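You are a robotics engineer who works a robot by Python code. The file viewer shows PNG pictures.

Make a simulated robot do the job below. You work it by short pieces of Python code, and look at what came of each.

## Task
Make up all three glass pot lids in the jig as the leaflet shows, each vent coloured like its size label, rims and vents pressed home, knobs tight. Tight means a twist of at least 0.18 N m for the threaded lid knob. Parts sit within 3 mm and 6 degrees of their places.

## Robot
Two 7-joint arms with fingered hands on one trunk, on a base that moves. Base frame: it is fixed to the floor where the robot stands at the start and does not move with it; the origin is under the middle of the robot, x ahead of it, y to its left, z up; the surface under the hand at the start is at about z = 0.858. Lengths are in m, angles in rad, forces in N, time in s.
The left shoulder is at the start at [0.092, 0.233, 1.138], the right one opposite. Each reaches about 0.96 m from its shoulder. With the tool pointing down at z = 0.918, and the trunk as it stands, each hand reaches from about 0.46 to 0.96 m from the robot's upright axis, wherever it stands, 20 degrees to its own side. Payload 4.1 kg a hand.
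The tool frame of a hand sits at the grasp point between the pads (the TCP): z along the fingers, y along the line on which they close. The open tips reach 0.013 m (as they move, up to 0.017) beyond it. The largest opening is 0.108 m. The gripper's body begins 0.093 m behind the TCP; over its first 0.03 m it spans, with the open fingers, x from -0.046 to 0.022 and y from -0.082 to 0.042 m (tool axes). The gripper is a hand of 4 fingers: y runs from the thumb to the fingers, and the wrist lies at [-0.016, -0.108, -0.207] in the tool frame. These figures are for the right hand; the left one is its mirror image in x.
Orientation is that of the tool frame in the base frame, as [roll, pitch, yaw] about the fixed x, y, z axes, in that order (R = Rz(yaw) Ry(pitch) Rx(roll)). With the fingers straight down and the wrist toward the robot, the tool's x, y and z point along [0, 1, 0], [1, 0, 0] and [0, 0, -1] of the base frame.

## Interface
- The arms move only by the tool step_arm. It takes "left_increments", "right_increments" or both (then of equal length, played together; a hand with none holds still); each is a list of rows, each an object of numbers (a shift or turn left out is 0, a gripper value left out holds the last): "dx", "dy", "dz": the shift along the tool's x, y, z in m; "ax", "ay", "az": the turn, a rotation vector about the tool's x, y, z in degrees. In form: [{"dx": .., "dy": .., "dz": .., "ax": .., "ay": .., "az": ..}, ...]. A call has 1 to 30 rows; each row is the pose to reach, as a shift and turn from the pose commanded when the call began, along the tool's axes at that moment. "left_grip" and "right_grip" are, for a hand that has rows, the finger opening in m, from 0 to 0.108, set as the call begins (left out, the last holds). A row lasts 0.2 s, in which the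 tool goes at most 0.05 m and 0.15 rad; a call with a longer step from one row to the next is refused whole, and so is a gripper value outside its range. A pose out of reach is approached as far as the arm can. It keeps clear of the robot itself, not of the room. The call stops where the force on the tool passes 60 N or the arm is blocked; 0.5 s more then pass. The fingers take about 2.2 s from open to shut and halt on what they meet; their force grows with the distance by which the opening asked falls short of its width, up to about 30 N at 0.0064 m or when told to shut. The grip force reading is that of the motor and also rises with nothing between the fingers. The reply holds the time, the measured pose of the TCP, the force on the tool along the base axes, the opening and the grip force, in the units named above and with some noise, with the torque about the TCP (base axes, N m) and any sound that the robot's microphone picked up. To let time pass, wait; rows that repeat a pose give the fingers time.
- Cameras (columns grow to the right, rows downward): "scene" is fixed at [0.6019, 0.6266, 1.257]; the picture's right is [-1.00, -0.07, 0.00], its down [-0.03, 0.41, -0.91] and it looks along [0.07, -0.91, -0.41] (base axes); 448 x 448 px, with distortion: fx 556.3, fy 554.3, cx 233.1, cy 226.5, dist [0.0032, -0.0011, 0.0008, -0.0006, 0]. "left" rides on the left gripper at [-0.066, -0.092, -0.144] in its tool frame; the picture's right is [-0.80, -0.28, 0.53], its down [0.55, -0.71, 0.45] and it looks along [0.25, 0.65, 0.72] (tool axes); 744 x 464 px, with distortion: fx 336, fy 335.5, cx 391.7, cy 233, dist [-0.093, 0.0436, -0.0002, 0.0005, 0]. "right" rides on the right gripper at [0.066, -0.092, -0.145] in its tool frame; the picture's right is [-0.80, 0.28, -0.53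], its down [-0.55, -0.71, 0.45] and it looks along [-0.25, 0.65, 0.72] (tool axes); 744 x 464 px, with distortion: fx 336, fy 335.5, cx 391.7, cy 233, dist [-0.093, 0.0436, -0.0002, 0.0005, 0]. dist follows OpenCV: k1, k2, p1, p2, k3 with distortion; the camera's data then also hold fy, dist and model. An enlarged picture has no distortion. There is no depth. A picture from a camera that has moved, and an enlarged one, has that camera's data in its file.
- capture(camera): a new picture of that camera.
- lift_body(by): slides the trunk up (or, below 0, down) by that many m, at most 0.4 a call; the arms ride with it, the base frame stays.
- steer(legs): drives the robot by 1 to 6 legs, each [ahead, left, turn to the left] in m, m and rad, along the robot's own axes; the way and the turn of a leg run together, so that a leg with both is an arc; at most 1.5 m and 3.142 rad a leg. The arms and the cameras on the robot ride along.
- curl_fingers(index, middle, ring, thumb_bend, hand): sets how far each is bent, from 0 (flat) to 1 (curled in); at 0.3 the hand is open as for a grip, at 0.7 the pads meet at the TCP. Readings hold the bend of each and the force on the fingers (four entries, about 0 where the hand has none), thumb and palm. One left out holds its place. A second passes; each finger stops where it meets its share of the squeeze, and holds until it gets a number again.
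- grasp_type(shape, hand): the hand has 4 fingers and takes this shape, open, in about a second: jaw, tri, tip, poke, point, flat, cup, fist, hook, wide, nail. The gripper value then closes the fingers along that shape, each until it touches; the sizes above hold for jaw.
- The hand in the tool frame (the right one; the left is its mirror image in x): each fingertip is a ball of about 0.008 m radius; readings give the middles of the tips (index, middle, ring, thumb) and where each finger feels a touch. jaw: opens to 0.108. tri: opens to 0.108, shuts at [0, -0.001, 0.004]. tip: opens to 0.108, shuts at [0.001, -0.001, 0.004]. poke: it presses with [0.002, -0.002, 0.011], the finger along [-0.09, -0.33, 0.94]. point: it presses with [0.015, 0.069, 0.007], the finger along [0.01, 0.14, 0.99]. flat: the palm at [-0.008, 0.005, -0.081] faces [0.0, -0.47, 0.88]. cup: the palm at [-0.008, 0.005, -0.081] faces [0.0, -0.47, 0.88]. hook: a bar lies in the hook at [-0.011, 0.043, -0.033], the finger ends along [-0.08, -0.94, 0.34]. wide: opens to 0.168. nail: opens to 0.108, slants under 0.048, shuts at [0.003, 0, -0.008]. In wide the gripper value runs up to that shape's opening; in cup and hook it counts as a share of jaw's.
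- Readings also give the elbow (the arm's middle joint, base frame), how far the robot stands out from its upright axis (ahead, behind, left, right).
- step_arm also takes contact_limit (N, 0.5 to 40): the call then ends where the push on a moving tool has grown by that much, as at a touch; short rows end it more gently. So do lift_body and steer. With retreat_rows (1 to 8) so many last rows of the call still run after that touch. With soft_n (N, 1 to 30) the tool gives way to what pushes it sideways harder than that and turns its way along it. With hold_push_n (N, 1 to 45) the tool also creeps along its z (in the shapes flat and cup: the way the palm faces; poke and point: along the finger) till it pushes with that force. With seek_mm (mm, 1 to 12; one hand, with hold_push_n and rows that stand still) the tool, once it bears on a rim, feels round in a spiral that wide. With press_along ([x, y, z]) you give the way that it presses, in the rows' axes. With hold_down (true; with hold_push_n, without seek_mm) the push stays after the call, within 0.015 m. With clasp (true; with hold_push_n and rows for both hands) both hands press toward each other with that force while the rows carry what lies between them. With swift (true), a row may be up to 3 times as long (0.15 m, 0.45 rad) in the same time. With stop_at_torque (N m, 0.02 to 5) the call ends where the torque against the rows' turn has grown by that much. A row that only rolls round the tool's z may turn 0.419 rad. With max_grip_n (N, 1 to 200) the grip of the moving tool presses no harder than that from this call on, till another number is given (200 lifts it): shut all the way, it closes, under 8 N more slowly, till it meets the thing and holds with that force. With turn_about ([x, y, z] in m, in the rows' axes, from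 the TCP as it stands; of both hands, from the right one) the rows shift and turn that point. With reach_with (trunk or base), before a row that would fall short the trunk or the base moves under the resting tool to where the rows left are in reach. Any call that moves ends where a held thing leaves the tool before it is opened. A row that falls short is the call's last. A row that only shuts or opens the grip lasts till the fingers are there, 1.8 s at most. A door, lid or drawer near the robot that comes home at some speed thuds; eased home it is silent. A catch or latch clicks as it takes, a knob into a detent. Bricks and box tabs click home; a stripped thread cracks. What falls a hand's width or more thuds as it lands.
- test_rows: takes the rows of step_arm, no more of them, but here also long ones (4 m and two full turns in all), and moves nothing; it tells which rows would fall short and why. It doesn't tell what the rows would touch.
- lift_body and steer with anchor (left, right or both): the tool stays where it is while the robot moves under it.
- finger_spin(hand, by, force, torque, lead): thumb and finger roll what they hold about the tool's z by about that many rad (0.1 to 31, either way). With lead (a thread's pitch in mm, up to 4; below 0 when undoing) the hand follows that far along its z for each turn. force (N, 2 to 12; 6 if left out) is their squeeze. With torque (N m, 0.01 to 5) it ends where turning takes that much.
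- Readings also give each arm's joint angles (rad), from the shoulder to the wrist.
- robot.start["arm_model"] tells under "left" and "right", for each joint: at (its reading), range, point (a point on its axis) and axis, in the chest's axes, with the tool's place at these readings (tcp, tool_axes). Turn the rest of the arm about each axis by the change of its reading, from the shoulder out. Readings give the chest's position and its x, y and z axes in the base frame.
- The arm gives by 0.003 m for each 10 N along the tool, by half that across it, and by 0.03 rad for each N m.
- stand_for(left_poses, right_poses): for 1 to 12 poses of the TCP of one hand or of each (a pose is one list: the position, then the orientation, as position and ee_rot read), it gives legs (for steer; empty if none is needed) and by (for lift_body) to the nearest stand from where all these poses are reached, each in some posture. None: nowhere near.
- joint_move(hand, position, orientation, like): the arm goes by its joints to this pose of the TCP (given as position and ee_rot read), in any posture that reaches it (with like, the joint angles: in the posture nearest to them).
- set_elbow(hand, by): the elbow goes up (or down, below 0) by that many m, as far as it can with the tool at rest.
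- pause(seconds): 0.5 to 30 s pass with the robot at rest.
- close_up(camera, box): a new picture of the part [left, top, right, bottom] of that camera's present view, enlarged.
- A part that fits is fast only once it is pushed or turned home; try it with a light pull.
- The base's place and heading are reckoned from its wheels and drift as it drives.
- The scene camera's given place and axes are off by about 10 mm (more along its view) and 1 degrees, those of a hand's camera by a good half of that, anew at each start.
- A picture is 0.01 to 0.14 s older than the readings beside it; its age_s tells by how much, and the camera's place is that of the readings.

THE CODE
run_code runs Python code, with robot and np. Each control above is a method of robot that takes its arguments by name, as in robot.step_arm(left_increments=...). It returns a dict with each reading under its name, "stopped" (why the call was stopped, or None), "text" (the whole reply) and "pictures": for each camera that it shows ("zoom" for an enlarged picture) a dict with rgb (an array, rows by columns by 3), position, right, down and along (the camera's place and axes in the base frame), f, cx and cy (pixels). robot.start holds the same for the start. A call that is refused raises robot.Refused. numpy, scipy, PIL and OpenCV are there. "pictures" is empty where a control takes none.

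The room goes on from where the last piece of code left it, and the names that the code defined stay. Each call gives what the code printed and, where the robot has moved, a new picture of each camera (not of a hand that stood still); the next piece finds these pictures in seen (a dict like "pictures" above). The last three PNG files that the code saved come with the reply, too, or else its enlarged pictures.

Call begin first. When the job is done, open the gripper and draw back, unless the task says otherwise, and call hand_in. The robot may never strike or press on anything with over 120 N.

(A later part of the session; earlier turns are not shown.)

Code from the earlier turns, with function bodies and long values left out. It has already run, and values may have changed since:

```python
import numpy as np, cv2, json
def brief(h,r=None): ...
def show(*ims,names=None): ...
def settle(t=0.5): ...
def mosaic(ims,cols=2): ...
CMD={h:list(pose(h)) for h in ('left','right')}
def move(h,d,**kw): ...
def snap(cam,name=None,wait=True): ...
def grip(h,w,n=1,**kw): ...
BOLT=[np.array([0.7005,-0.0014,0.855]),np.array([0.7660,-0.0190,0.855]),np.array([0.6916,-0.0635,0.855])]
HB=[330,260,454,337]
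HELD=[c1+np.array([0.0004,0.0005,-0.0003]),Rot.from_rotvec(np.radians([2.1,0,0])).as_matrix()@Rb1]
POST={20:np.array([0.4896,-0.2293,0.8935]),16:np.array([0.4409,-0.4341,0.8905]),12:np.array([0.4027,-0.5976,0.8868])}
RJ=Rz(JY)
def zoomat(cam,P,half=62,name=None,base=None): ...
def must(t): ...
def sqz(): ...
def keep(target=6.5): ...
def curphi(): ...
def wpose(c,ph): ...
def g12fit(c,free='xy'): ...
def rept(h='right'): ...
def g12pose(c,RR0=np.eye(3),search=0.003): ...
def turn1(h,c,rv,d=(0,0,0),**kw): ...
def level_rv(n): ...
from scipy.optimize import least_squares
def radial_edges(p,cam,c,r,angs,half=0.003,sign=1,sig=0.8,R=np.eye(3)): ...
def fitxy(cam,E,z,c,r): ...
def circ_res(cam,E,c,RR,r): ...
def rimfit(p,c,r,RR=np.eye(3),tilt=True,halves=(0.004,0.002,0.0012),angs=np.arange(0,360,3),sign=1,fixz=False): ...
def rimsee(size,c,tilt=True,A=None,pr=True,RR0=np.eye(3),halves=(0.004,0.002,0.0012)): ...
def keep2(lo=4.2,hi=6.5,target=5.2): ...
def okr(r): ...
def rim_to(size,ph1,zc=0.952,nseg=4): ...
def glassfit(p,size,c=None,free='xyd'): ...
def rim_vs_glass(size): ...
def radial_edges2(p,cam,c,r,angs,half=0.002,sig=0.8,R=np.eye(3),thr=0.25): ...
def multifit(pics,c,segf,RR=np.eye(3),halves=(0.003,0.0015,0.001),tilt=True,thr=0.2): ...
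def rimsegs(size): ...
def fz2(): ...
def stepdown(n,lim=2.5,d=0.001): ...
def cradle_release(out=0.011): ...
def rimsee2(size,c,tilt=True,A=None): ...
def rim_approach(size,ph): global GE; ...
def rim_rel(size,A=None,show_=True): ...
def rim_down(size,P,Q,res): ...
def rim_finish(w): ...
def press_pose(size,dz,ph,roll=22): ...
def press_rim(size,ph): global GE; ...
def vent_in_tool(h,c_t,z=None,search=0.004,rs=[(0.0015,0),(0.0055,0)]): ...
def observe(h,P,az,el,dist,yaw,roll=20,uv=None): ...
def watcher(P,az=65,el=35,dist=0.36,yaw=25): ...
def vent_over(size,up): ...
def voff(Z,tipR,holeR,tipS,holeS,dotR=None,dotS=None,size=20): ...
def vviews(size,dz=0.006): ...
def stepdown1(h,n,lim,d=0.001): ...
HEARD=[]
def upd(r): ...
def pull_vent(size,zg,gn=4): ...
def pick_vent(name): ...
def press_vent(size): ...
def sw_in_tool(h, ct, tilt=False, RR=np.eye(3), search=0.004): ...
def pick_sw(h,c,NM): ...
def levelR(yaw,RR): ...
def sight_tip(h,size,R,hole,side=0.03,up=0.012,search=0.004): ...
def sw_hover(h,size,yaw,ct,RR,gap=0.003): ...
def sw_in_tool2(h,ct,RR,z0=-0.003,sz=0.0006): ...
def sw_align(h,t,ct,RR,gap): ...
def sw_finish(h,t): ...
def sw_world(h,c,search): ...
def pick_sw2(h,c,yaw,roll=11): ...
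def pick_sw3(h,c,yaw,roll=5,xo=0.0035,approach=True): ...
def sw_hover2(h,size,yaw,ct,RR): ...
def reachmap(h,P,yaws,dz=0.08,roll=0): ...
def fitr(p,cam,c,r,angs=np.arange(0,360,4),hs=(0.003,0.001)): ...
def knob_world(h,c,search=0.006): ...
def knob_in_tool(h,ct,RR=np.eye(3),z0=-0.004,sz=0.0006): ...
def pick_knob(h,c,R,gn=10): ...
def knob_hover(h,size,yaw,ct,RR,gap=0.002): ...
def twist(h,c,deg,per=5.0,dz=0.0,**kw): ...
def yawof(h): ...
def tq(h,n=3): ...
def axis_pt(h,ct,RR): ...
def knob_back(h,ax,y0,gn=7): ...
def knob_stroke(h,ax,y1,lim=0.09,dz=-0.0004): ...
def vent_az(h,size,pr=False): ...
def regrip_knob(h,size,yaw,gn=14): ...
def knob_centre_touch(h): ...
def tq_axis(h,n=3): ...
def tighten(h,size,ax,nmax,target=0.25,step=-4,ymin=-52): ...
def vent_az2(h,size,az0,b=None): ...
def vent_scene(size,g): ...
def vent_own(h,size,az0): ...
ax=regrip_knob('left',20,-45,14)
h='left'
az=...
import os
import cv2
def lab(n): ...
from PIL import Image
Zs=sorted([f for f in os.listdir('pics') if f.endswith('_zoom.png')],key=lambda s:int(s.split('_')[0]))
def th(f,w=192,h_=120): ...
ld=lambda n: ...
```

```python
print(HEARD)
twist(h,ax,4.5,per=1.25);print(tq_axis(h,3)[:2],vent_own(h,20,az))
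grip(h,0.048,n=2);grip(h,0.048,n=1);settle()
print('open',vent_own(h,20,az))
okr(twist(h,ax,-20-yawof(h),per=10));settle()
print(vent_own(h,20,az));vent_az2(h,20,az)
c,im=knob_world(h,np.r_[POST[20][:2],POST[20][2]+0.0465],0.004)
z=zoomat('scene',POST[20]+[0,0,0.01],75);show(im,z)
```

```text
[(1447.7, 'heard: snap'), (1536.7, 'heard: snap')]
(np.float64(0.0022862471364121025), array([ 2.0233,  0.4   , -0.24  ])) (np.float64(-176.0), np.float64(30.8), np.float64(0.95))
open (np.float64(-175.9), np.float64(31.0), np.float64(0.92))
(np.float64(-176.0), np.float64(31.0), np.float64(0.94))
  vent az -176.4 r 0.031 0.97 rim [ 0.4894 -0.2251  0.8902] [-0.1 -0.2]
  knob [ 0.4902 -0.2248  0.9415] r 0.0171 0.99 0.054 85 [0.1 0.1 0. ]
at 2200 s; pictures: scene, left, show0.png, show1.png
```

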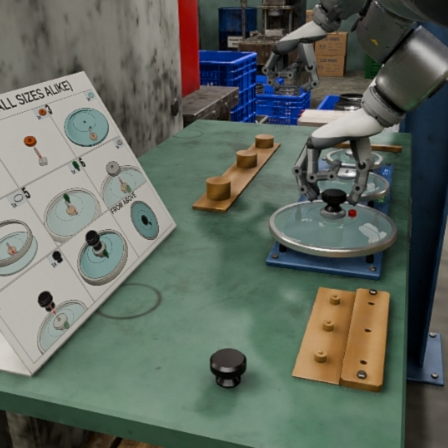

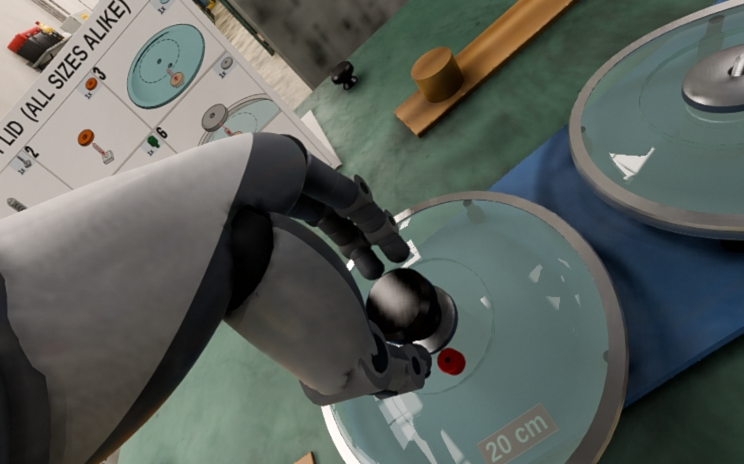

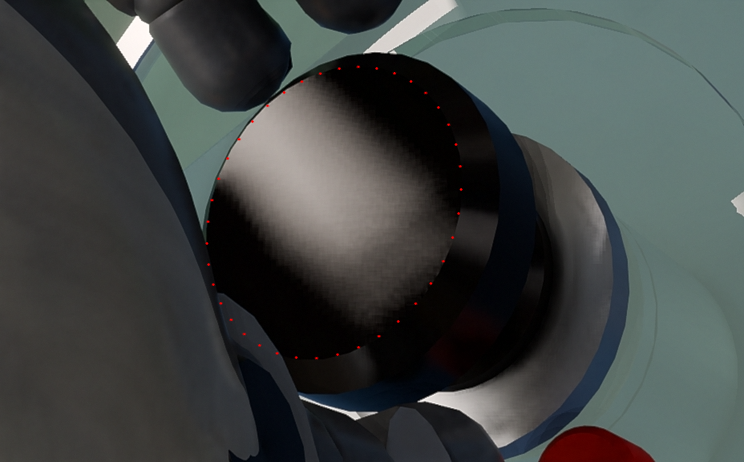

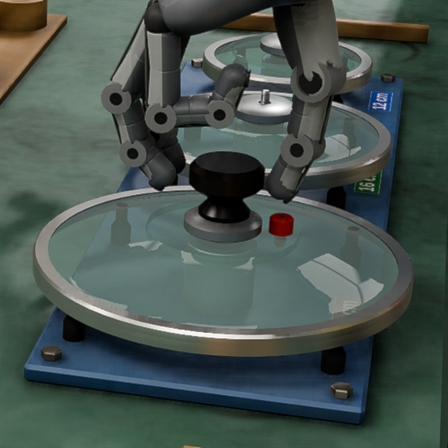

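```python
Sc=sorted([f for f in os.listdir('pics') if f.endswith('_scene.png')],key=lambda s:int(s.split('_')[0]))
print(len(Sc),[int(f.split('_')[0]) for f in Sc[-70:]])
from scipy.ndimage import map_coordinates,gaussian_filter
def gs(f): return np.array(Image.open('pics/'+f).convert('RGB')).astype(float)
ref=gs(Sc[-1])
def reg(im,box):
    x0,y0,x1,y1=box;yy,xx=np.mgrid[y0:y1,x0:x1];A=gaussian_filter(ref.mean(2),0.7)[y0:y1,x0:x1];B=gaussian_filter(im.mean(2),0.7)
    def f(p): return (map_coordinates(B,[yy+p[0],xx],order=3,prefilter=False)*p[1]+p[2]-map_coordinates(gaussian_filter(ref.mean(2),0.7),[yy,xx],order=3,prefilter=False)).ravel()
    s=least_squares(f,[0,1,0],loss='soft_l1',f_scale=5);return round(s.x[0],2),round(np.std(s.fun),1)
for f in Sc[-70:]:
    im=gs(f);print(f,reg(im,(315,246,350,262)),reg(im,(280,262,370,283)))
```

```text
358 [2634, 2646, 2651, 2655, 2661, 2669, 2697, 2701, 2708, 2726, 2728, 2735, 2737, 2744, 2746, 2754, 2759, 2764, 2766, 2774, 2792, 2794, 2811, 2813, 2831, 2836, 2854, 2856, 2865, 2875, 2885, 2895, 2905, 2915, 2925, 2927, 2936, 2946, 2956, 2966, 2976, 2986, 2996, 2998, 3001, 3020, 3027, 3034, 3041, 3048, 3055, 3062, 3069, 3076, 3083, 3085, 3163, 3168, 3170, 3174, 3179, 3181, 3224, 3226, 3229, 3231, 3294, 3407, 3430, 3432]
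2634_scene.png (np.float64(-0.21), np.float64(6.9)) (np.float64(-0.18), np.float64(6.4))
2646_scene.png (np.float64(-0.22), np.float64(7.1)) (np.float64(-0.03), np.float64(4.1))
2651_scene.png (np.float64(-0.2), np.float64(7.4)) (np.float64(-0.09), np.float64(4.2))
2655_scene.png (np.float64(-0.5), np.float64(10.9)) (np.float64(-0.34), np.float64(9.6))
2661_scene.png (np.float64(-0.39), np.float64(9.5)) (np.float64(-0.34), np.float64(9.2))
2669_scene.png (np.float64(-0.38), np.float64(6.5)) (np.float64(-0.02), np.float64(2.0))
2697_scene.png (np.float64(-0.59), np.float64(9.5)) (np.float64(-0.42), np.float64(9.6))
2701_scene.png (np.float64(-0.58), np.float64(8.9)) (np.float64(-0.39), np.float64(9.2))
2708_scene.png (np.float64(-0.58), np.float64(8.9)) (np.float64(-0.39), np.float64(9.2))
2726_scene.png (np.float64(-0.63), np.float64(11.0)) (np.float64(-0.36), np.float64(9.8))
2728_scene.png (np.float64(-0.64), np.float64(11.0)) (np.float64(-0.36), np.float64(9.8))
2735_scene.png (np.float64(-0.63), np.float64(11.0)) (np.float64(-0.35), np.float64(9.6))
2737_scene.png (np.float64(-0.63), np.float64(11.0)) (np.float64(-0.35), np.float64(9.6))
2744_scene.png (np.float64(-0.64), np.float64(11.1)) (np.float64(-0.39), np.float64(9.6))
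2746_scene.png (np.float64(-0.65), np.float64(11.1)) (np.float64(-0.38), np.float64(9.6))
2754_scene.png (np.float64(-0.63), np.float64(11.0)) (np.float64(-0.34), np.float64(9.8))
2759_scene.png (np.float64(-0.63), np.float64(10.8)) (np.float64(-0.36), np.float64(9.7))
2764_scene.png (np.float64(-0.3), np.float64(5.3)) (np.float64(-0.0), np.float64(3.1))
2766_scene.png (np.float64(-0.3), np.float64(5.2)) (np.float64(-0.0), np.float64(3.1))
2774_scene.png (np.float64(-0.62), np.float64(27.4)) (np.float64(-0.13), np.float64(10.4))
2792_scene.png (np.float64(-0.68), np.float64(28.0)) (np.float64(-0.21), np.float64(14.0))
2794_scene.png (np.float64(-0.68), np.float64(28.0)) (np.float64(-0.2), np.float64(14.1))
2811_scene.png (np.float64(0.01), np.float64(7.4)) (np.float64(-0.02), np.float64(2.6))
2813_scene.png (np.float64(0.01), np.float64(7.3)) (np.float64(-0.02), np.float64(2.6))
2831_scene.png (np.float64(0.02), np.float64(7.2)) (np.float64(-0.02), np.float64(2.5))
2836_scene.png (np.float64(0.02), np.float64(7.1)) (np.float64(-0.02), np.float64(2.5))
2854_scene.png (np.float64(-0.08), np.float64(4.2)) (np.float64(0.03), np.float64(2.2))
2856_scene.png (np.float64(-0.08), np.float64(4.2)) (np.float64(0.02), np.float64(2.1))
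2865_scene.png (np.float64(0.0), np.float64(4.1)) (np.float64(0.02), np.float64(1.7))
2875_scene.png (np.float64(-0.07), np.float64(6.1)) (np.float64(0.02), np.float64(1.7))
2885_scene.png (np.float64(0.07), np.float64(6.1)) (np.float64(0.03), np.float64(1.9))
2895_scene.png (np.float64(-0.21), np.float64(7.2)) (np.float64(0.01), np.float64(1.7))
2905_scene.png (np.float64(-0.08), np.float64(4.8)) (np.float64(0.03), np.float64(1.9))
2915_scene.png (np.float64(0.07), np.float64(4.1)) (np.float64(0.03), np.float64(2.1))
2925_scene.png (np.float64(0.13), np.float64(4.1)) (np.float64(0.04), np.float64(2.1))
2927_scene.png (np.float64(0.13), np.float64(4.1)) (np.float64(0.04), np.float64(2.2))
2936_scene.png (np.float64(0.04), np.float64(3.7)) (np.float64(0.04), np.float64(1.9))
2946_scene.png (np.float64(-0.05), np.float64(4.8)) (np.float64(0.08), np.float64(2.0))
2956_scene.png (np.float64(-0.1), np.float64(6.2)) (np.float64(0.04), np.float64(2.1))
2966_scene.png (np.float64(0.01), np.float64(4.4)) (np.float64(0.03), np.float64(1.9))
2976_scene.png (np.float64(0.02), np.float64(3.7)) (np.float64(0.02), np.float64(1.9))
2986_scene.png (np.float64(0.1), np.float64(3.9)) (np.float64(0.04), np.float64(1.9))
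2996_scene.png (np.float64(0.02), np.float64(5.9)) (np.float64(0.01), np.float64(1.9))
2998_scene.png (np.float64(0.02), np.float64(5.8)) (np.float64(0.01), np.float64(1.8))
3001_scene.png (np.float64(0.03), np.float64(5.9)) (np.float64(0.01), np.float64(1.9))
3020_scene.png (np.float64(0.08), np.float64(6.0)) (np.float64(-0.01), np.float64(1.9))
3027_scene.png (np.float64(0.07), np.float64(6.0)) (np.float64(0.02), np.float64(2.2))
3034_scene.png (np.float64(-0.03), np.float64(5.7)) (np.float64(-0.01), np.float64(2.4))
3041_scene.png (np.float64(-0.01), np.float64(5.5)) (np.float64(-0.0), np.float64(2.2))
3048_scene.png (np.float64(0.01), np.float64(4.9)) (np.float64(0.02), np.float64(1.5))
3055_scene.png (np.float64(-0.0), np.float64(5.6)) (np.float64(0.0), np.float64(2.1))
3062_scene.png (np.float64(0.03), np.float64(5.6)) (np.float64(0.02), np.float64(1.9))
3069_scene.png (np.float64(0.02), np.float64(5.0)) (np.float64(0.0), np.float64(1.9))
3076_scene.png (np.float64(0.04), np.float64(5.3)) (np.float64(-0.03), np.float64(2.2))
3083_scene.png (np.float64(0.09), np.float64(5.4)) (np.float64(0.03), np.float64(1.5))
3085_scene.png (np.float64(0.09), np.float64(5.4)) (np.float64(0.03), np.float64(1.5))
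3163_scene.png (np.float64(0.05), np.float64(3.3)) (np.float64(0.02), np.float64(1.7))
3168_scene.png (np.float64(-0.15), np.float64(6.2)) (np.float64(-0.0), np.float64(1.3))
3170_scene.png (np.float64(-0.15), np.float64(6.2)) (np.float64(0.0), np.float64(1.3))
3174_scene.png (np.float64(-0.15), np.float64(4.2)) (np.float64(-0.02), np.float64(1.5))
3179_scene.png (np.float64(-0.17), np.float64(5.8)) (np.float64(-0.01), np.float64(1.5))
3181_scene.png (np.float64(-0.17), np.float64(5.8)) (np.float64(-0.01), np.float64(1.5))
3224_scene.png (np.float64(0.03), np.float64(2.6)) (np.float64(0.01), np.float64(1.6))
3226_scene.png (np.float64(0.03), np.float64(2.5)) (np.float64(0.01), np.float64(1.6))
3229_scene.png (np.float64(0.03), np.float64(2.4)) (np.float64(0.01), np.float64(1.6))
3231_scene.png (np.float64(0.03), np.float64(2.5)) (np.float64(0.01), np.float64(1.6))
3294_scene.png (np.float64(-0.04), np.float64(3.7)) (np.float64(-0.01), np.float64(2.1))
3407_scene.png (np.float64(0.0), np.float64(7.9)) (np.float64(0.05), np.float64(1.9))
3430_scene.png (np.float64(0.0), np.float64(0.3)) (np.float64(-0.0), np.float64(0.3))
3432_scene.png (np.float64(0.0), np.float64(0.0)) (np.float64(0.0), np.float64(0.0))
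at 2200 s; pictures: none, as the robot has not moved
```

```python
ax=regrip_knob(h,20,-20,gn=18)
Z0K=CMD[h][0].copy();print(tq_axis(h,3)[:2])
def rimz(h,size):
    b=snap(h);c,RR_,st,O=multifit([b],np.r_[POST[size][:2],0.890],rimsegs(size),halves=(0.004,0.002,0.001));return c.round(4),np.degrees(RJ.T@RR_[:,2])[:2].round(1)
for k in range(8):
    move(h,[0,0,0.0006],quiet=True,free=False);T,Fm,rr=tq_axis(h,2)
    print(round((CMD[h][0][2]-Z0K[2])*1000,1),'F',Fm.round(1),'T',round(T,3),rimz(h,20),vent_own(h,20,-176)[0])
    if Fm[2]<-10: break
rept(h)
```

```text
knob [ 0.4902 -0.2248  0.9415] r 0.0171 1.01 0.053 86 [0.1 0.1 0. ]
  F [1.97, 0.46, 0.09] w 0.0325 gf 12.8 ff [6.3, 6.1, 0.0, 0.0, 9.9, 0.1]
     index tip [-8.9 22.1  3. ] touch [-6.8 17.1  4.1] rel [ 2.1 -5.   1.1]
     middle tip [ 9.9 22.2  4. ] touch [ 7.6 17.6  4.1] rel [-2.3 -4.6  0.1]
     thumb tip [  2.  -27.5   2.7] touch [  2.  -20.9   2.7] rel [0.  6.6 0. ]
(np.float64(-0.03612531116719717), array([2.1767, 0.1567, 0.05  ]))
0.6 F [ 0.9 -1.  -0.1] T 0.033 (array([ 0.489 , -0.2249,  0.8906]), array([0.1, 0. ])) -176.6
1.2 F [ 0.1  0.7 -1.9] T 0.026 (array([ 0.4893, -0.2253,  0.8906]), array([-0.3, -0.7])) -176.3
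1.8 F [ 1.1  0.9 -2.6] T 0.047 (array([ 0.4893, -0.225 ,  0.8911]), array([-0.3, -0.9])) -175.4
2.4 F [ 0.3  0.8 -2.8] T 0.072 (array([ 0.489 , -0.2247,  0.8917]), array([ 0.3, -0.7])) -174.9
3.0 F [-0.3  0.5 -2.8] T 0.041 (array([ 0.4895, -0.2247,  0.8916]), array([ 0.1, -1.5])) -177.0
3.6 F [-0.5  0.2 -5.6] T 0.016 (array([ 0.4889, -0.2244,  0.8923]), array([ 0.5, -0.8])) -177.2
4.2 F [-0.4  0.3 -5.6] T 0.006 (array([ 0.4889, -0.2251,  0.8931]), array([ 0.8, -0.8])) -178.0
4.8 F [ 0.4 -0.2 -4.4] T 0.009 (array([ 0.4881, -0.2244,  0.8983]), array([ 2.9, -1.8])) -178.7
  F [0.25, -0.1, -4.13] w 0.0307 gf 18.0 ff [7.9, 7.7, 0.1, 0.0, 14.0, 0.1]
     index tip [-10.7  21.5   4.3] touch [-8.4 17.6  4.2] rel [ 2.3 -3.9 -0.1]
     middle tip [10.  22.4  5.2] touch [ 6.1 17.2  4.5] rel [-3.9 -5.2 -0.7]
     thumb tip [  1.6 -26.1   1.6] touch [  1.9 -20.5   2.4] rel [0.3 5.6 0.8]
at 2226 s; pictures: scene, left, 3487_zoom.png, 3494_zoom.png, 3501_zoom.png
```

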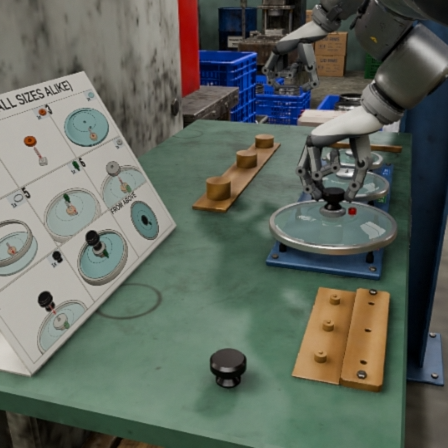

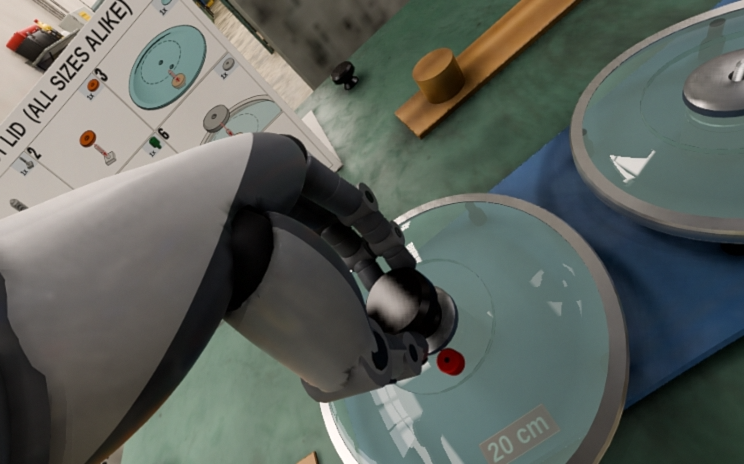

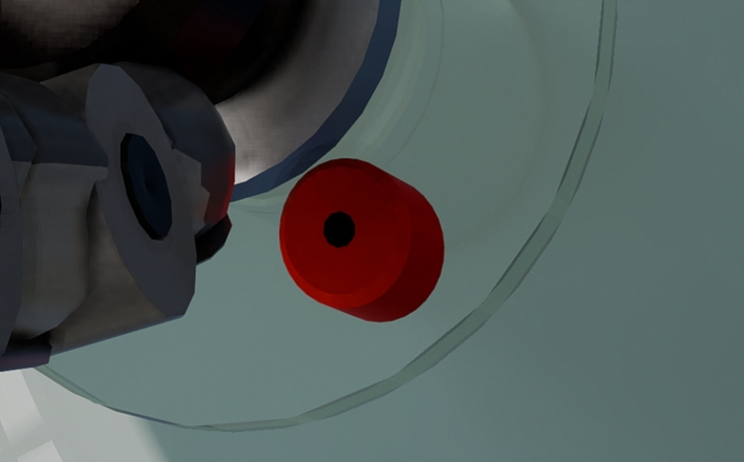

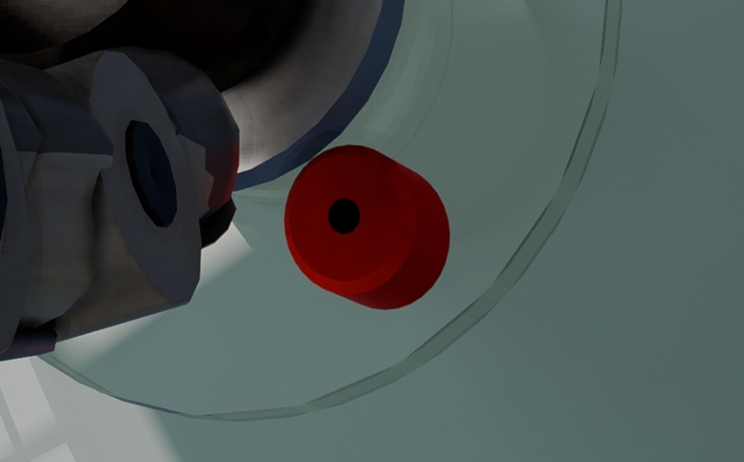

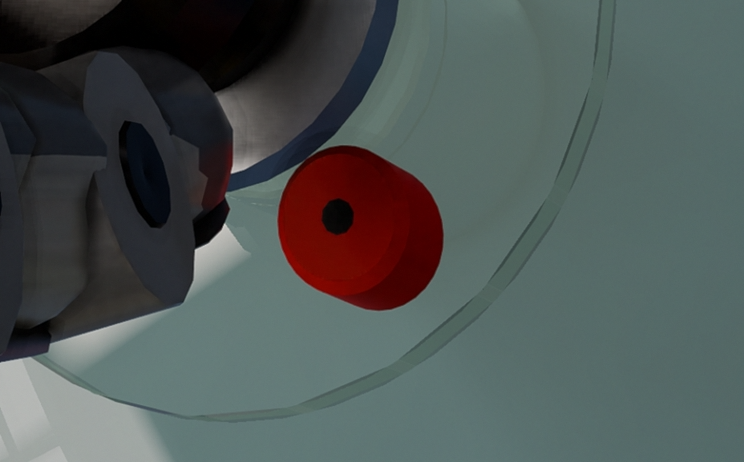

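```python
def rimfit(h,size,z,tilt=True):
    b=snap(h);c,RR_,st,O=multifit([b],np.r_[POST[size][:2],z],rimsegs(size),halves=(0.003,0.0015,0.001),tilt=tilt);return c.round(4),np.degrees(RJ.T@RR_[:,2])[:2].round(1),st
print(rimfit(h,20,0.894));print(rimfit(h,20,0.894,False))
brief(h)
z=zoomat('scene',POST[20]+[0,0,0.01],75);show(z)
```

```text
(array([ 0.489 , -0.2253,  0.8935]), array([ 0.2, -1.1]), [(43, 0.02, 0.17), (40, -0.04, 0.23)])
(array([ 0.4886, -0.2248,  0.8946]), array([0., 0.]), [(43, 0.02, 0.12), (39, -0.07, 0.33)])
left t 2226.9 pos [0.4898, -0.2264, 0.9411] rpy [179.9   0.1  69.7] F [0.66, -0.04, -4.69] T [0.03, -0.04, 0.03] w 0.0307 gf 17.9 ff [7.9, 7.5, 0.1, 0.1, 14.0, 0.1] stop None
at 2227 s; pictures: scene, show0.png
```

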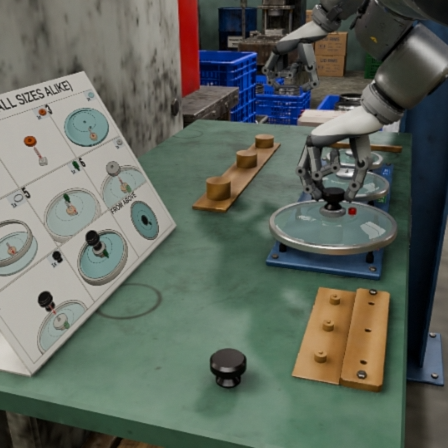

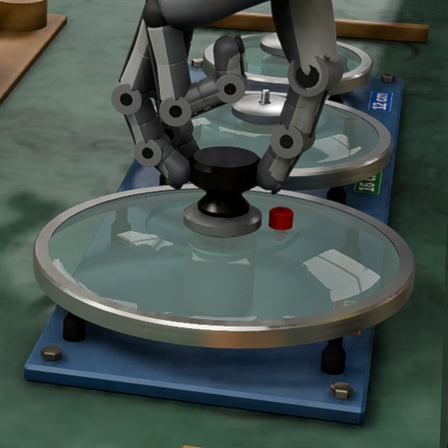

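```python
az=-178
def tstep(h,size,d,n,lim=0.15,nt=3):
    global az
    for k in range(n):
        twist(h,ax,d,per=1.25);T,Fm,rr=tq_axis(h,nt)
        v=vent_own(h,size,az+d*0.8);az=v[0]
        print(round(yawof(h),1),'T',round(T,3),'F',Fm.round(1),[float(x) for x in v])
        if abs(T)>lim: break
tstep(h,20,3,12)
print(rimfit(h,20,0.8935))
```

```text
-17.0 T -0.004 F [ 1.1 -0.3 -4.5] [-176.4, 29.5, 0.93]
-14.0 T -0.012 F [ 1.7 -0.4 -2.5] [-171.7, 29.9, 0.91]
-11.0 T -0.031 F [ 1.6 -0.4 -2.6] [-175.1, 28.2, 0.89]
-8.0 T 0.001 F [ 0.5  0.4 -2.6] [-167.0, 30.1, 0.9]
-5.0 T -0.012 F [ 0.7  0.7 -3. ] [-166.4, 29.6, 0.91]
-2.0 T -0.018 F [ 0.   0.9 -3.1] [-161.9, 29.2, 0.91]
1.0 T 0.009 F [ 0.2  1.1 -3. ] [-159.3, 29.6, 0.91]
4.0 T 0.004 F [ 0.1  0.7 -3.1] [-155.3, 29.2, 0.91]
7.0 T 0.004 F [-0.3  0.1 -2.5] [-152.3, 29.8, 0.86]
10.0 T -0.02 F [-0.6  0.1 -3. ] [-149.7, 29.9, 0.86]
13.0 T 0.007 F [-0.3  0.5 -2.8] [-145.7, 29.9, 0.85]
16.0 T 0.011 F [-0.6  0.4 -0.7] [-144.1, 29.9, 0.84]
(array([ 0.4879, -0.2262,  0.894 ]), array([ 0.7, -0.5]), [(43, 0.03, 0.14), (50, -0.01, 0.21)])
at 2259 s; pictures: scene, left, 3569_zoom.png, 3575_zoom.png, 3581_zoom.png
```

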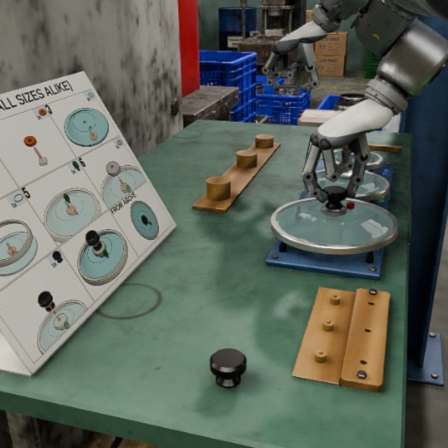

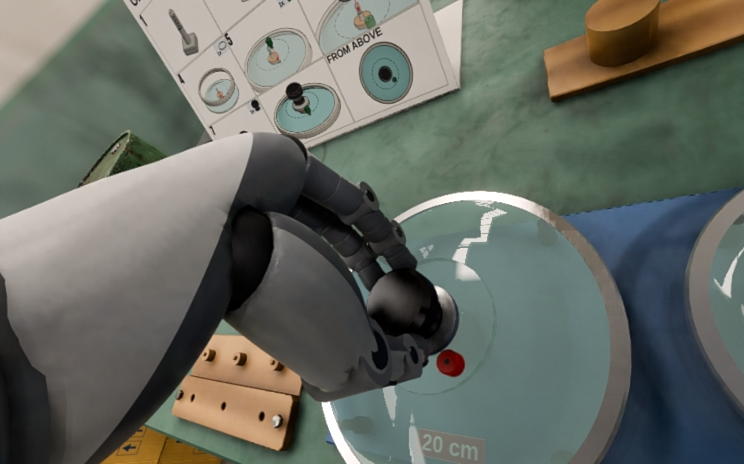

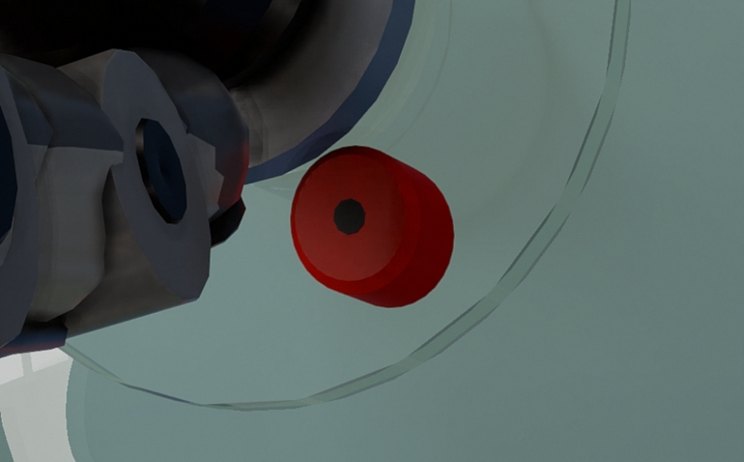

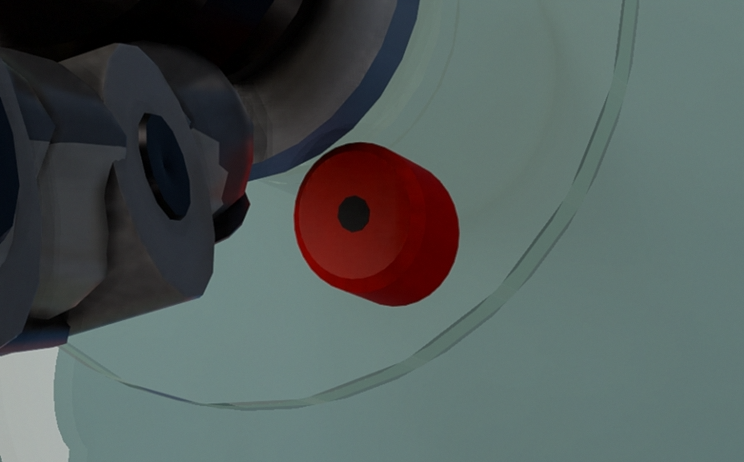

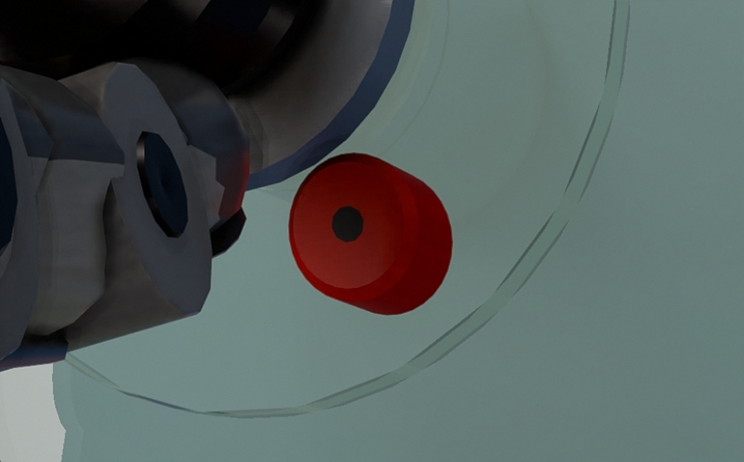

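```python
twist(h,ax,-13,per=1.5);az=-157;print(vent_own(h,20,az),tq_axis(h,2)[:2])
for k in range(7):
    move(h,[0,0,-0.0005],quiet=True,free=False);T,Fm,rr=tq_axis(h,2)
    print(round((CMD[h][0][2]-Z0K[2])*1000,1),'F',Fm.round(1),'T',round(T,3),rimfit(h,20,0.8935-0.0005*k)[:2],vent_own(h,20,az)[0])
    if Fm[2]>-1: break
rept(h)
```

```text
(np.float64(-156.7), np.float64(30.4), np.float64(0.88)) (np.float64(-0.0007083549964041255), array([-0.175, -0.295, -2.63 ]))
4.3 F [-0.2 -0.5 -0.4] T -0.025 (array([ 0.4888, -0.2256,  0.8935]), array([ 0. , -0.4])) -155.4
  F [-0.06, -0.5, -0.67] w 0.0321 gf 12.9 ff [6.0, 5.5, 0.0, 0.0, 10.0, 0.0]
     index tip [-10.   20.8   4.1] touch [-8.3 16.9  4.1] rel [ 1.7 -3.9  0. ]
     middle tip [ 8.1 21.8  4.1] touch [ 6.  17.4  3.6] rel [-2.1 -4.4 -0.5]
     thumb tip [  2.6 -27.3   2.9] touch [  1.5 -21.1   3.5] rel [-1.1  6.2  0.6]
at 2265 s; pictures: scene, left, 3587_zoom.png, 3596_zoom.png
```

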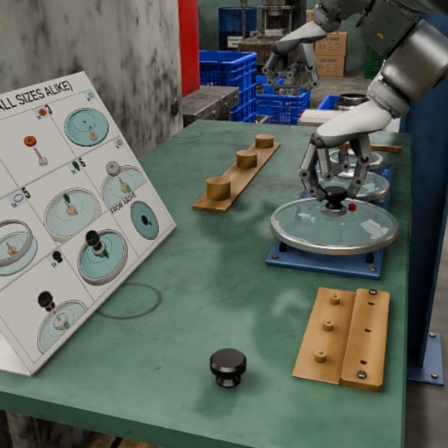

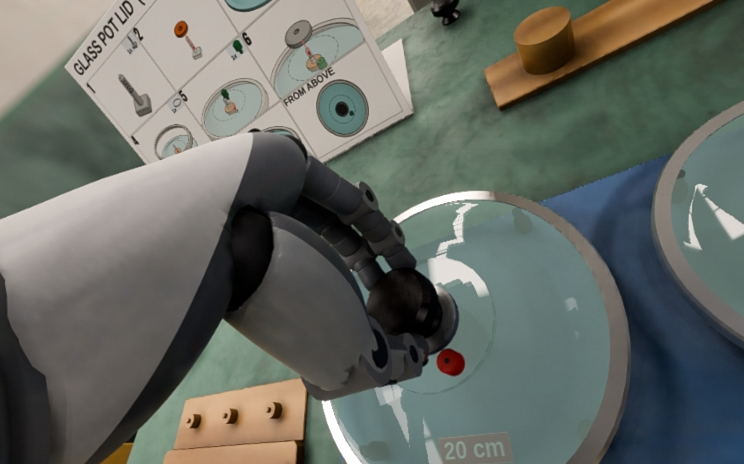

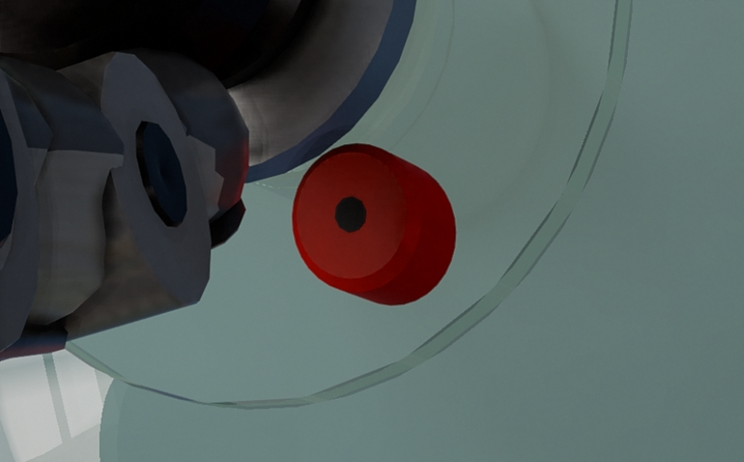

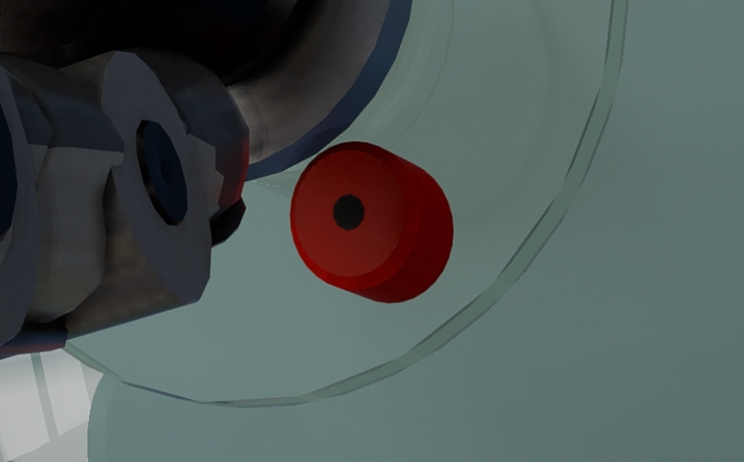

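```python
move(h,[0,0,0.015],step=0.002,quiet=True,free=False);print(tq_axis(h,3)[:2]);rept(h)
Ph=POST[20]+[0,0,0.018]
zs=[zoomat('scene',Ph,37)['rgb'].astype(float) for k in range(4)]
zm=np.mean(zs,0)
def stretch(im,box,k=3):
    x0,y0,x1,y1=box;a=im[y0:y1,x0:x1];lo,hi=np.percentile(a,[2,98],axis=(0,1));return np.clip((im-lo)/(hi-lo)*255,0,255).astype(np.uint8)
show(cv2.resize(zm.astype(np.uint8),None,fx=2,fy=2),cv2.resize(stretch(zm,(160,225,290,300)),None,fx=2,fy=2,interpolation=cv2.INTER_CUBIC))
```

```text
(np.float64(0.00011277741953636365), array([ 0.0367,  0.0967, -4.3267]))
  F [-0.23, 0.09, -4.62] w 0.0309 gf 17.6 ff [8.1, 8.0, 0.0, 0.0, 14.4, 0.1]
     index tip [-11.5  21.    3.4] touch [-7.8 16.9  3.9] rel [ 3.7 -4.1  0.5]
     middle tip [ 8.1 21.8  4.1] touch [ 6.  16.7  4.3] rel [-2.1 -5.1  0.2]
     thumb tip [  1.9 -25.7   2.3] touch [  2.1 -20.7   2.1] rel [ 0.2  5.  -0.2]
at 2269 s; pictures: scene, left, show0.png, show1.png
```

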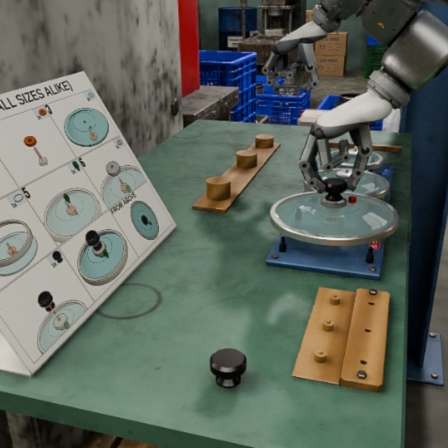

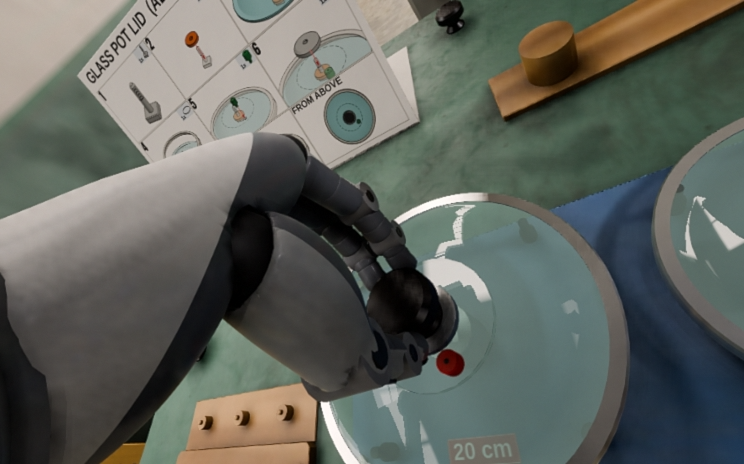

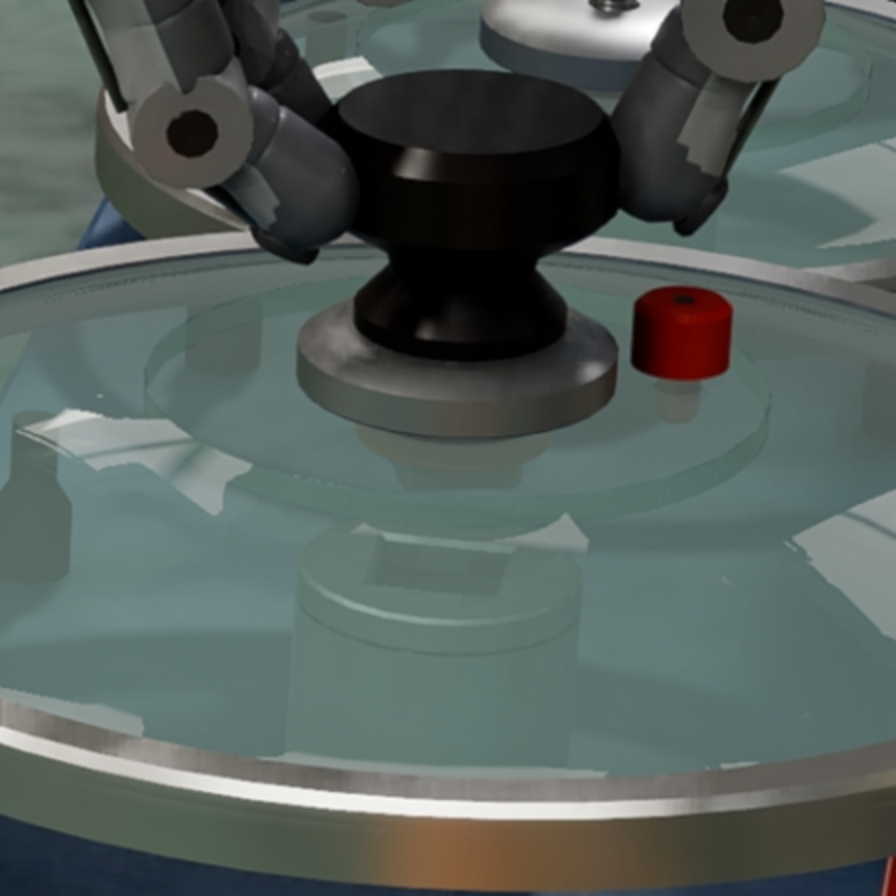

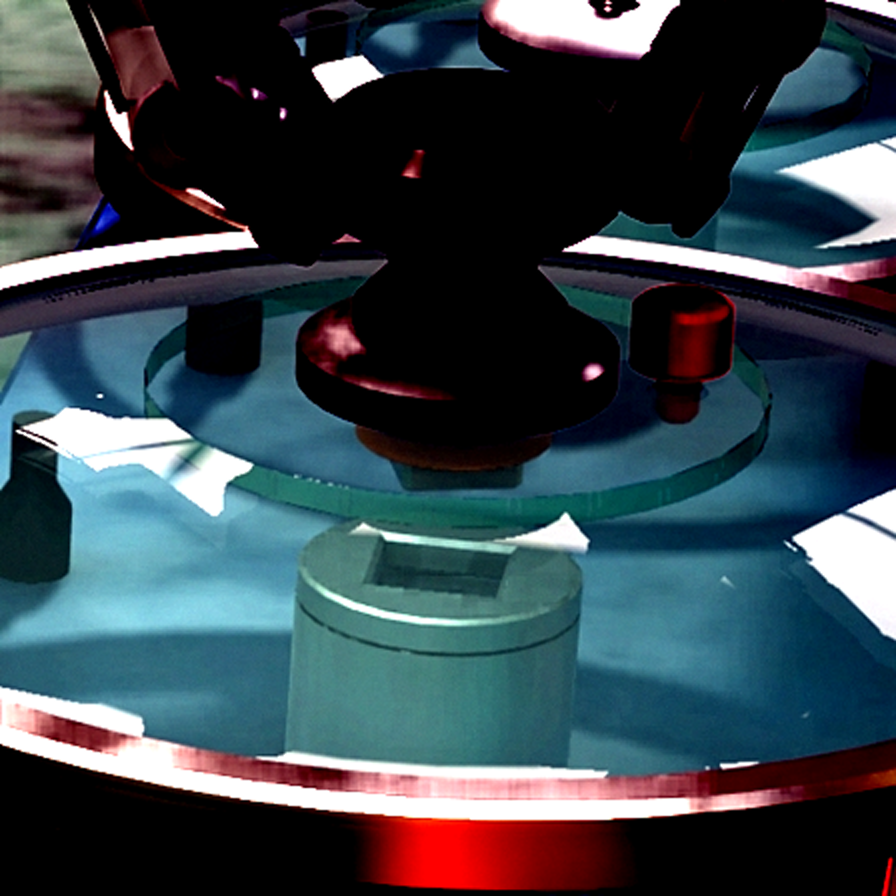

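```python
twist(h,ax,-16-yawof(h),per=2)
move(h,[0,0,-0.010],step=0.002,quiet=True,free=False);print(tq_axis(h,3)[:2],(CMD[h][0]-Z0K)*1000)
print(rimfit(h,20,0.898),rimfit(h,20,0.898,False)[0])
def headview(size,dz,n=3,k=4):
    Ph=POST[size]+[0,0,dz];Z=[zoomat('scene',Ph,37) for k_ in range(n)];zm=np.mean([z['rgb'].astype(float) for z in Z],0)
    im=stretch(zm,(165,235,285,300))[130:330,124:324];return cv2.resize(im,None,fx=k,fy=k,interpolation=cv2.INTER_CUBIC),Z[0]
im,z=headview(20,0.010);show(im)
```

```text
(np.float64(-0.0035960136453056734), array([-0.0433, -0.17  , -4.4067])) [ 0.0357 -0.0483  9.3   ]
(array([ 0.4881, -0.2251,  0.8979]), array([ 0.6, -1.3]), [(43, 0.04, 0.19), (39, -0.02, 0.18)]) [ 0.4876 -0.2244  0.8987]
at 2276 s; pictures: scene, left, show0.png
```

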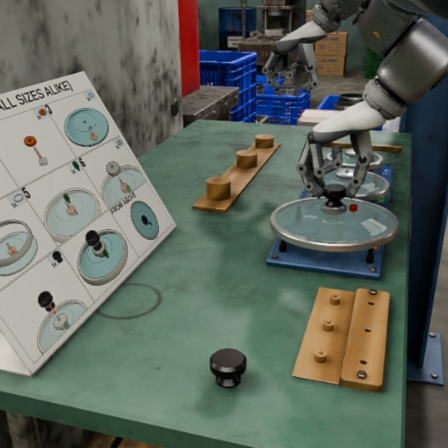

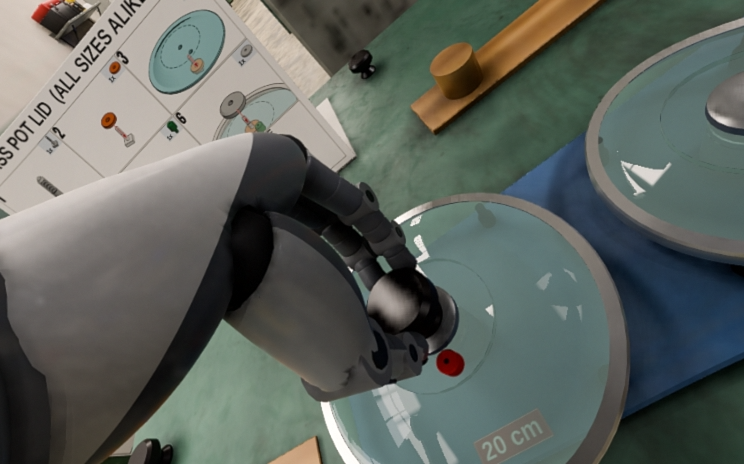

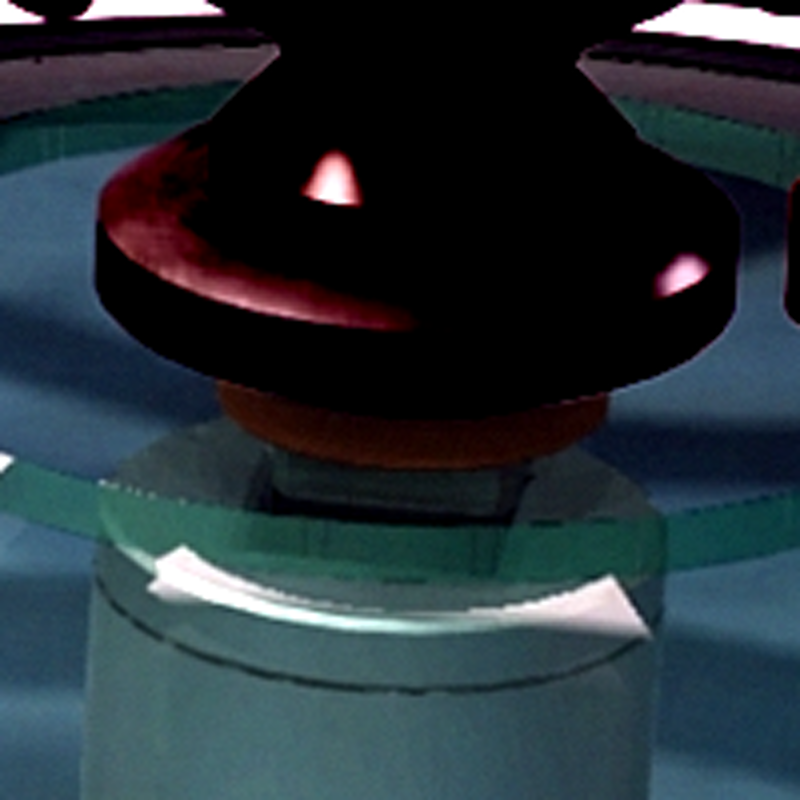

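```python
move(h,[0.0011,0,0],quiet=True,free=False);ax=ax+[0.0011,0,0]
move(h,[0,0,-0.003],step=0.001,quiet=True,free=False)
for k in range(7):
    move(h,[0,0,-0.0005],quiet=True,free=False);T,Fm,rr=tq_axis(h,2)
    dz=CMD[h][0][2]-Z0K[2]
    print(round(dz*1000,1),'F',Fm.round(1),'T',round(T,3),rimfit(h,20,0.8887+dz)[:2])
    if Fm[2]>-2: break
im,z=headview(20,0.010);show(im)
```

```text
5.8 F [-0.1  0.2 -4.4] T 0.03 (array([ 0.4891, -0.2245,  0.8952]), array([ 1.2, -0.8]))
5.3 F [ 0.1 -0.1 -4.5] T -0.02 (array([ 0.4895, -0.2245,  0.8938]), array([ 1. , -0.7]))
4.8 F [-0.1  0.2 -3.8] T -0.01 (array([ 0.4895, -0.2252,  0.8935]), array([ 0.6, -0.4]))
4.3 F [ 0.2  0.5 -4.2] T -0.004 (array([ 0.4893, -0.2248,  0.8931]), array([ 0.6, -0.6]))
3.8 F [ 0.3 -0.1 -4.6] T 0.024 (array([ 0.489 , -0.2248,  0.8926]), array([ 0.9, -0.8]))
3.3 F [-0.1  0.  -4.2] T -0.0 (array([ 0.4894, -0.225 ,  0.892 ]), array([ 0.6, -0.5]))
2.8 F [ 0.1  0.  -4.3] T -0.015 (array([ 0.4897, -0.2249,  0.8914]), array([ 0.2, -0.9]))
at 2293 s; pictures: scene, left, show0.png
```

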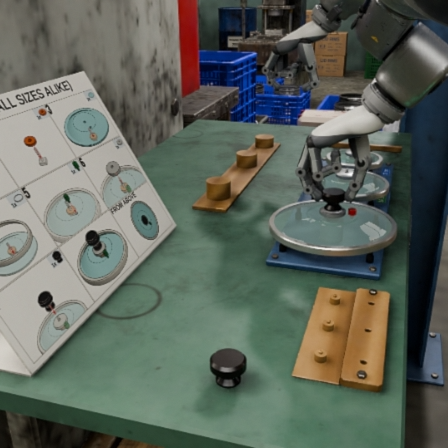

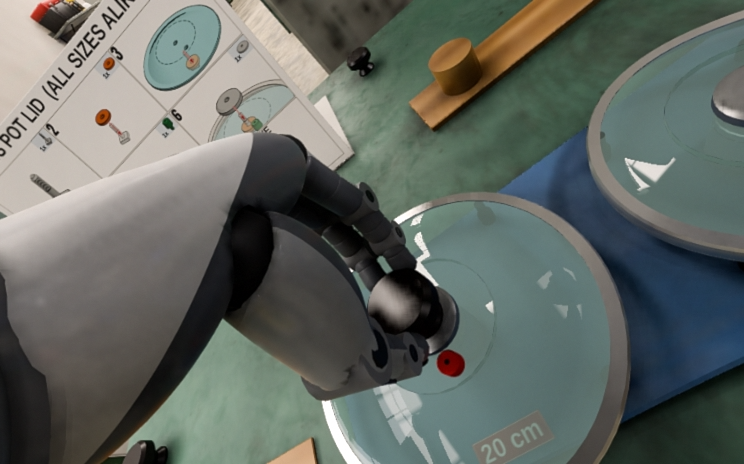

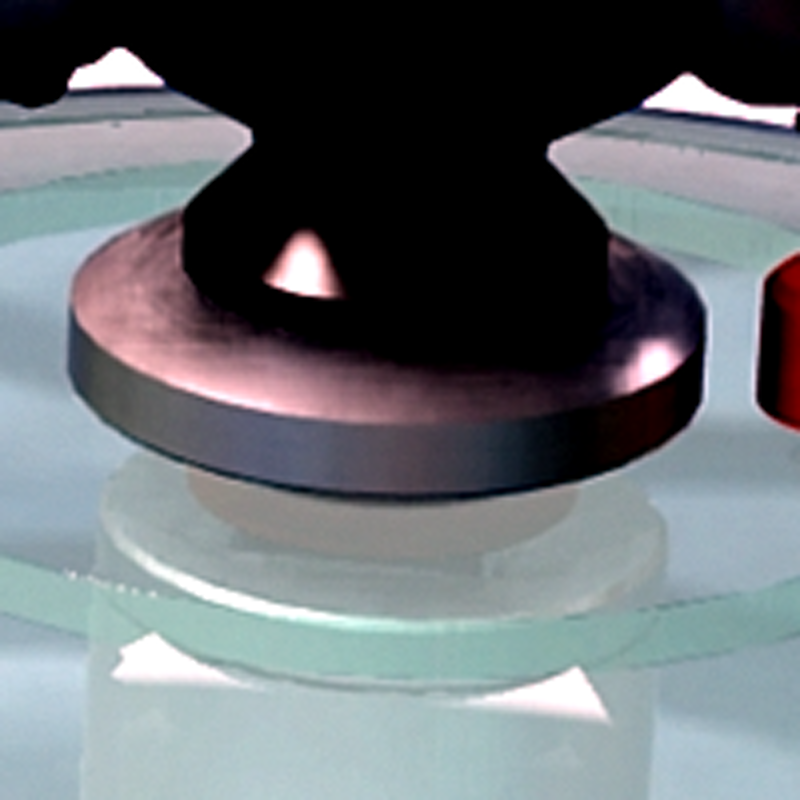

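```python
move(h,[0,0,-0.0006],quiet=True,free=False);print(tq_axis(h,3)[:2]);az=-174
tstep(h,20,-3,11,lim=0.24,nt=4)
print(rimfit(h,20,0.891));rept(h)
```

```text
(np.float64(-0.0027724803296289152), array([-0.82  , -1.1433, -3.46  ]))
-19.0 T 0.059 F [-0.6 -0.3 -3.5] [-177.3, 30.0, 0.94]
-22.0 T 0.084 F [-0.6 -0.8 -3.5] [-178.9, 30.1, 0.94]
-25.0 T 0.115 F [-0.1 -1.4 -3.3] [-182.3, 30.6, 0.98]
-28.0 T 0.142 F [-0.6 -1.4 -4.2] [-184.3, 30.1, 0.97]
-31.0 T 0.147 F [-0.8 -0.3 -3.2] [-187.0, 30.2, 1.0]
-34.0 T 0.156 F [-1.4 -3.1 -3.4] [-190.0, 30.7, 0.97]
-37.0 T 0.147 F [-1.2 -0.2 -3.2] [-192.0, 30.3, 0.96]
-40.0 T 0.156 F [ 0.3 -0.5 -3.4] [-194.6, 30.5, 1.03]
-43.0 T 0.152 F [-1.3  0.  -3.4] [-196.9, 30.5, 0.99]
-46.0 T 0.167 F [-1.3 -0.5 -3.2] [-199.6, 30.6, 1.0]
-49.0 T 0.16 F [-1.  -1.8 -3.2] [-201.5, 30.5, 1.01]
(array([ 0.4893, -0.2251,  0.8906]), array([ 0.3, -0. ]), [(42, 0.02, 0.16), (51, -0.01, 0.24)])
  F [-1.34, -1.09, -3.62] w 0.0306 gf 18.3 ff [7.9, 8.9, 0.0, 0.0, 15.5, 0.1]
     index tip [-11.1  20.4   4.8] touch [-8.2 16.8  3.7] rel [ 2.9 -3.6 -1.1]
     middle tip [ 9.1 21.2  3.7] touch [ 7.5 16.6  4. ] rel [-1.6 -4.6  0.3]
     thumb tip [  2.1 -25.8   1.8] touch [  1.9 -19.7   2.2] rel [-0.2  6.1  0.4]
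at 2331 s; pictures: scene, left, 3737_zoom.png, 3744_zoom.png, 3751_zoom.png
```

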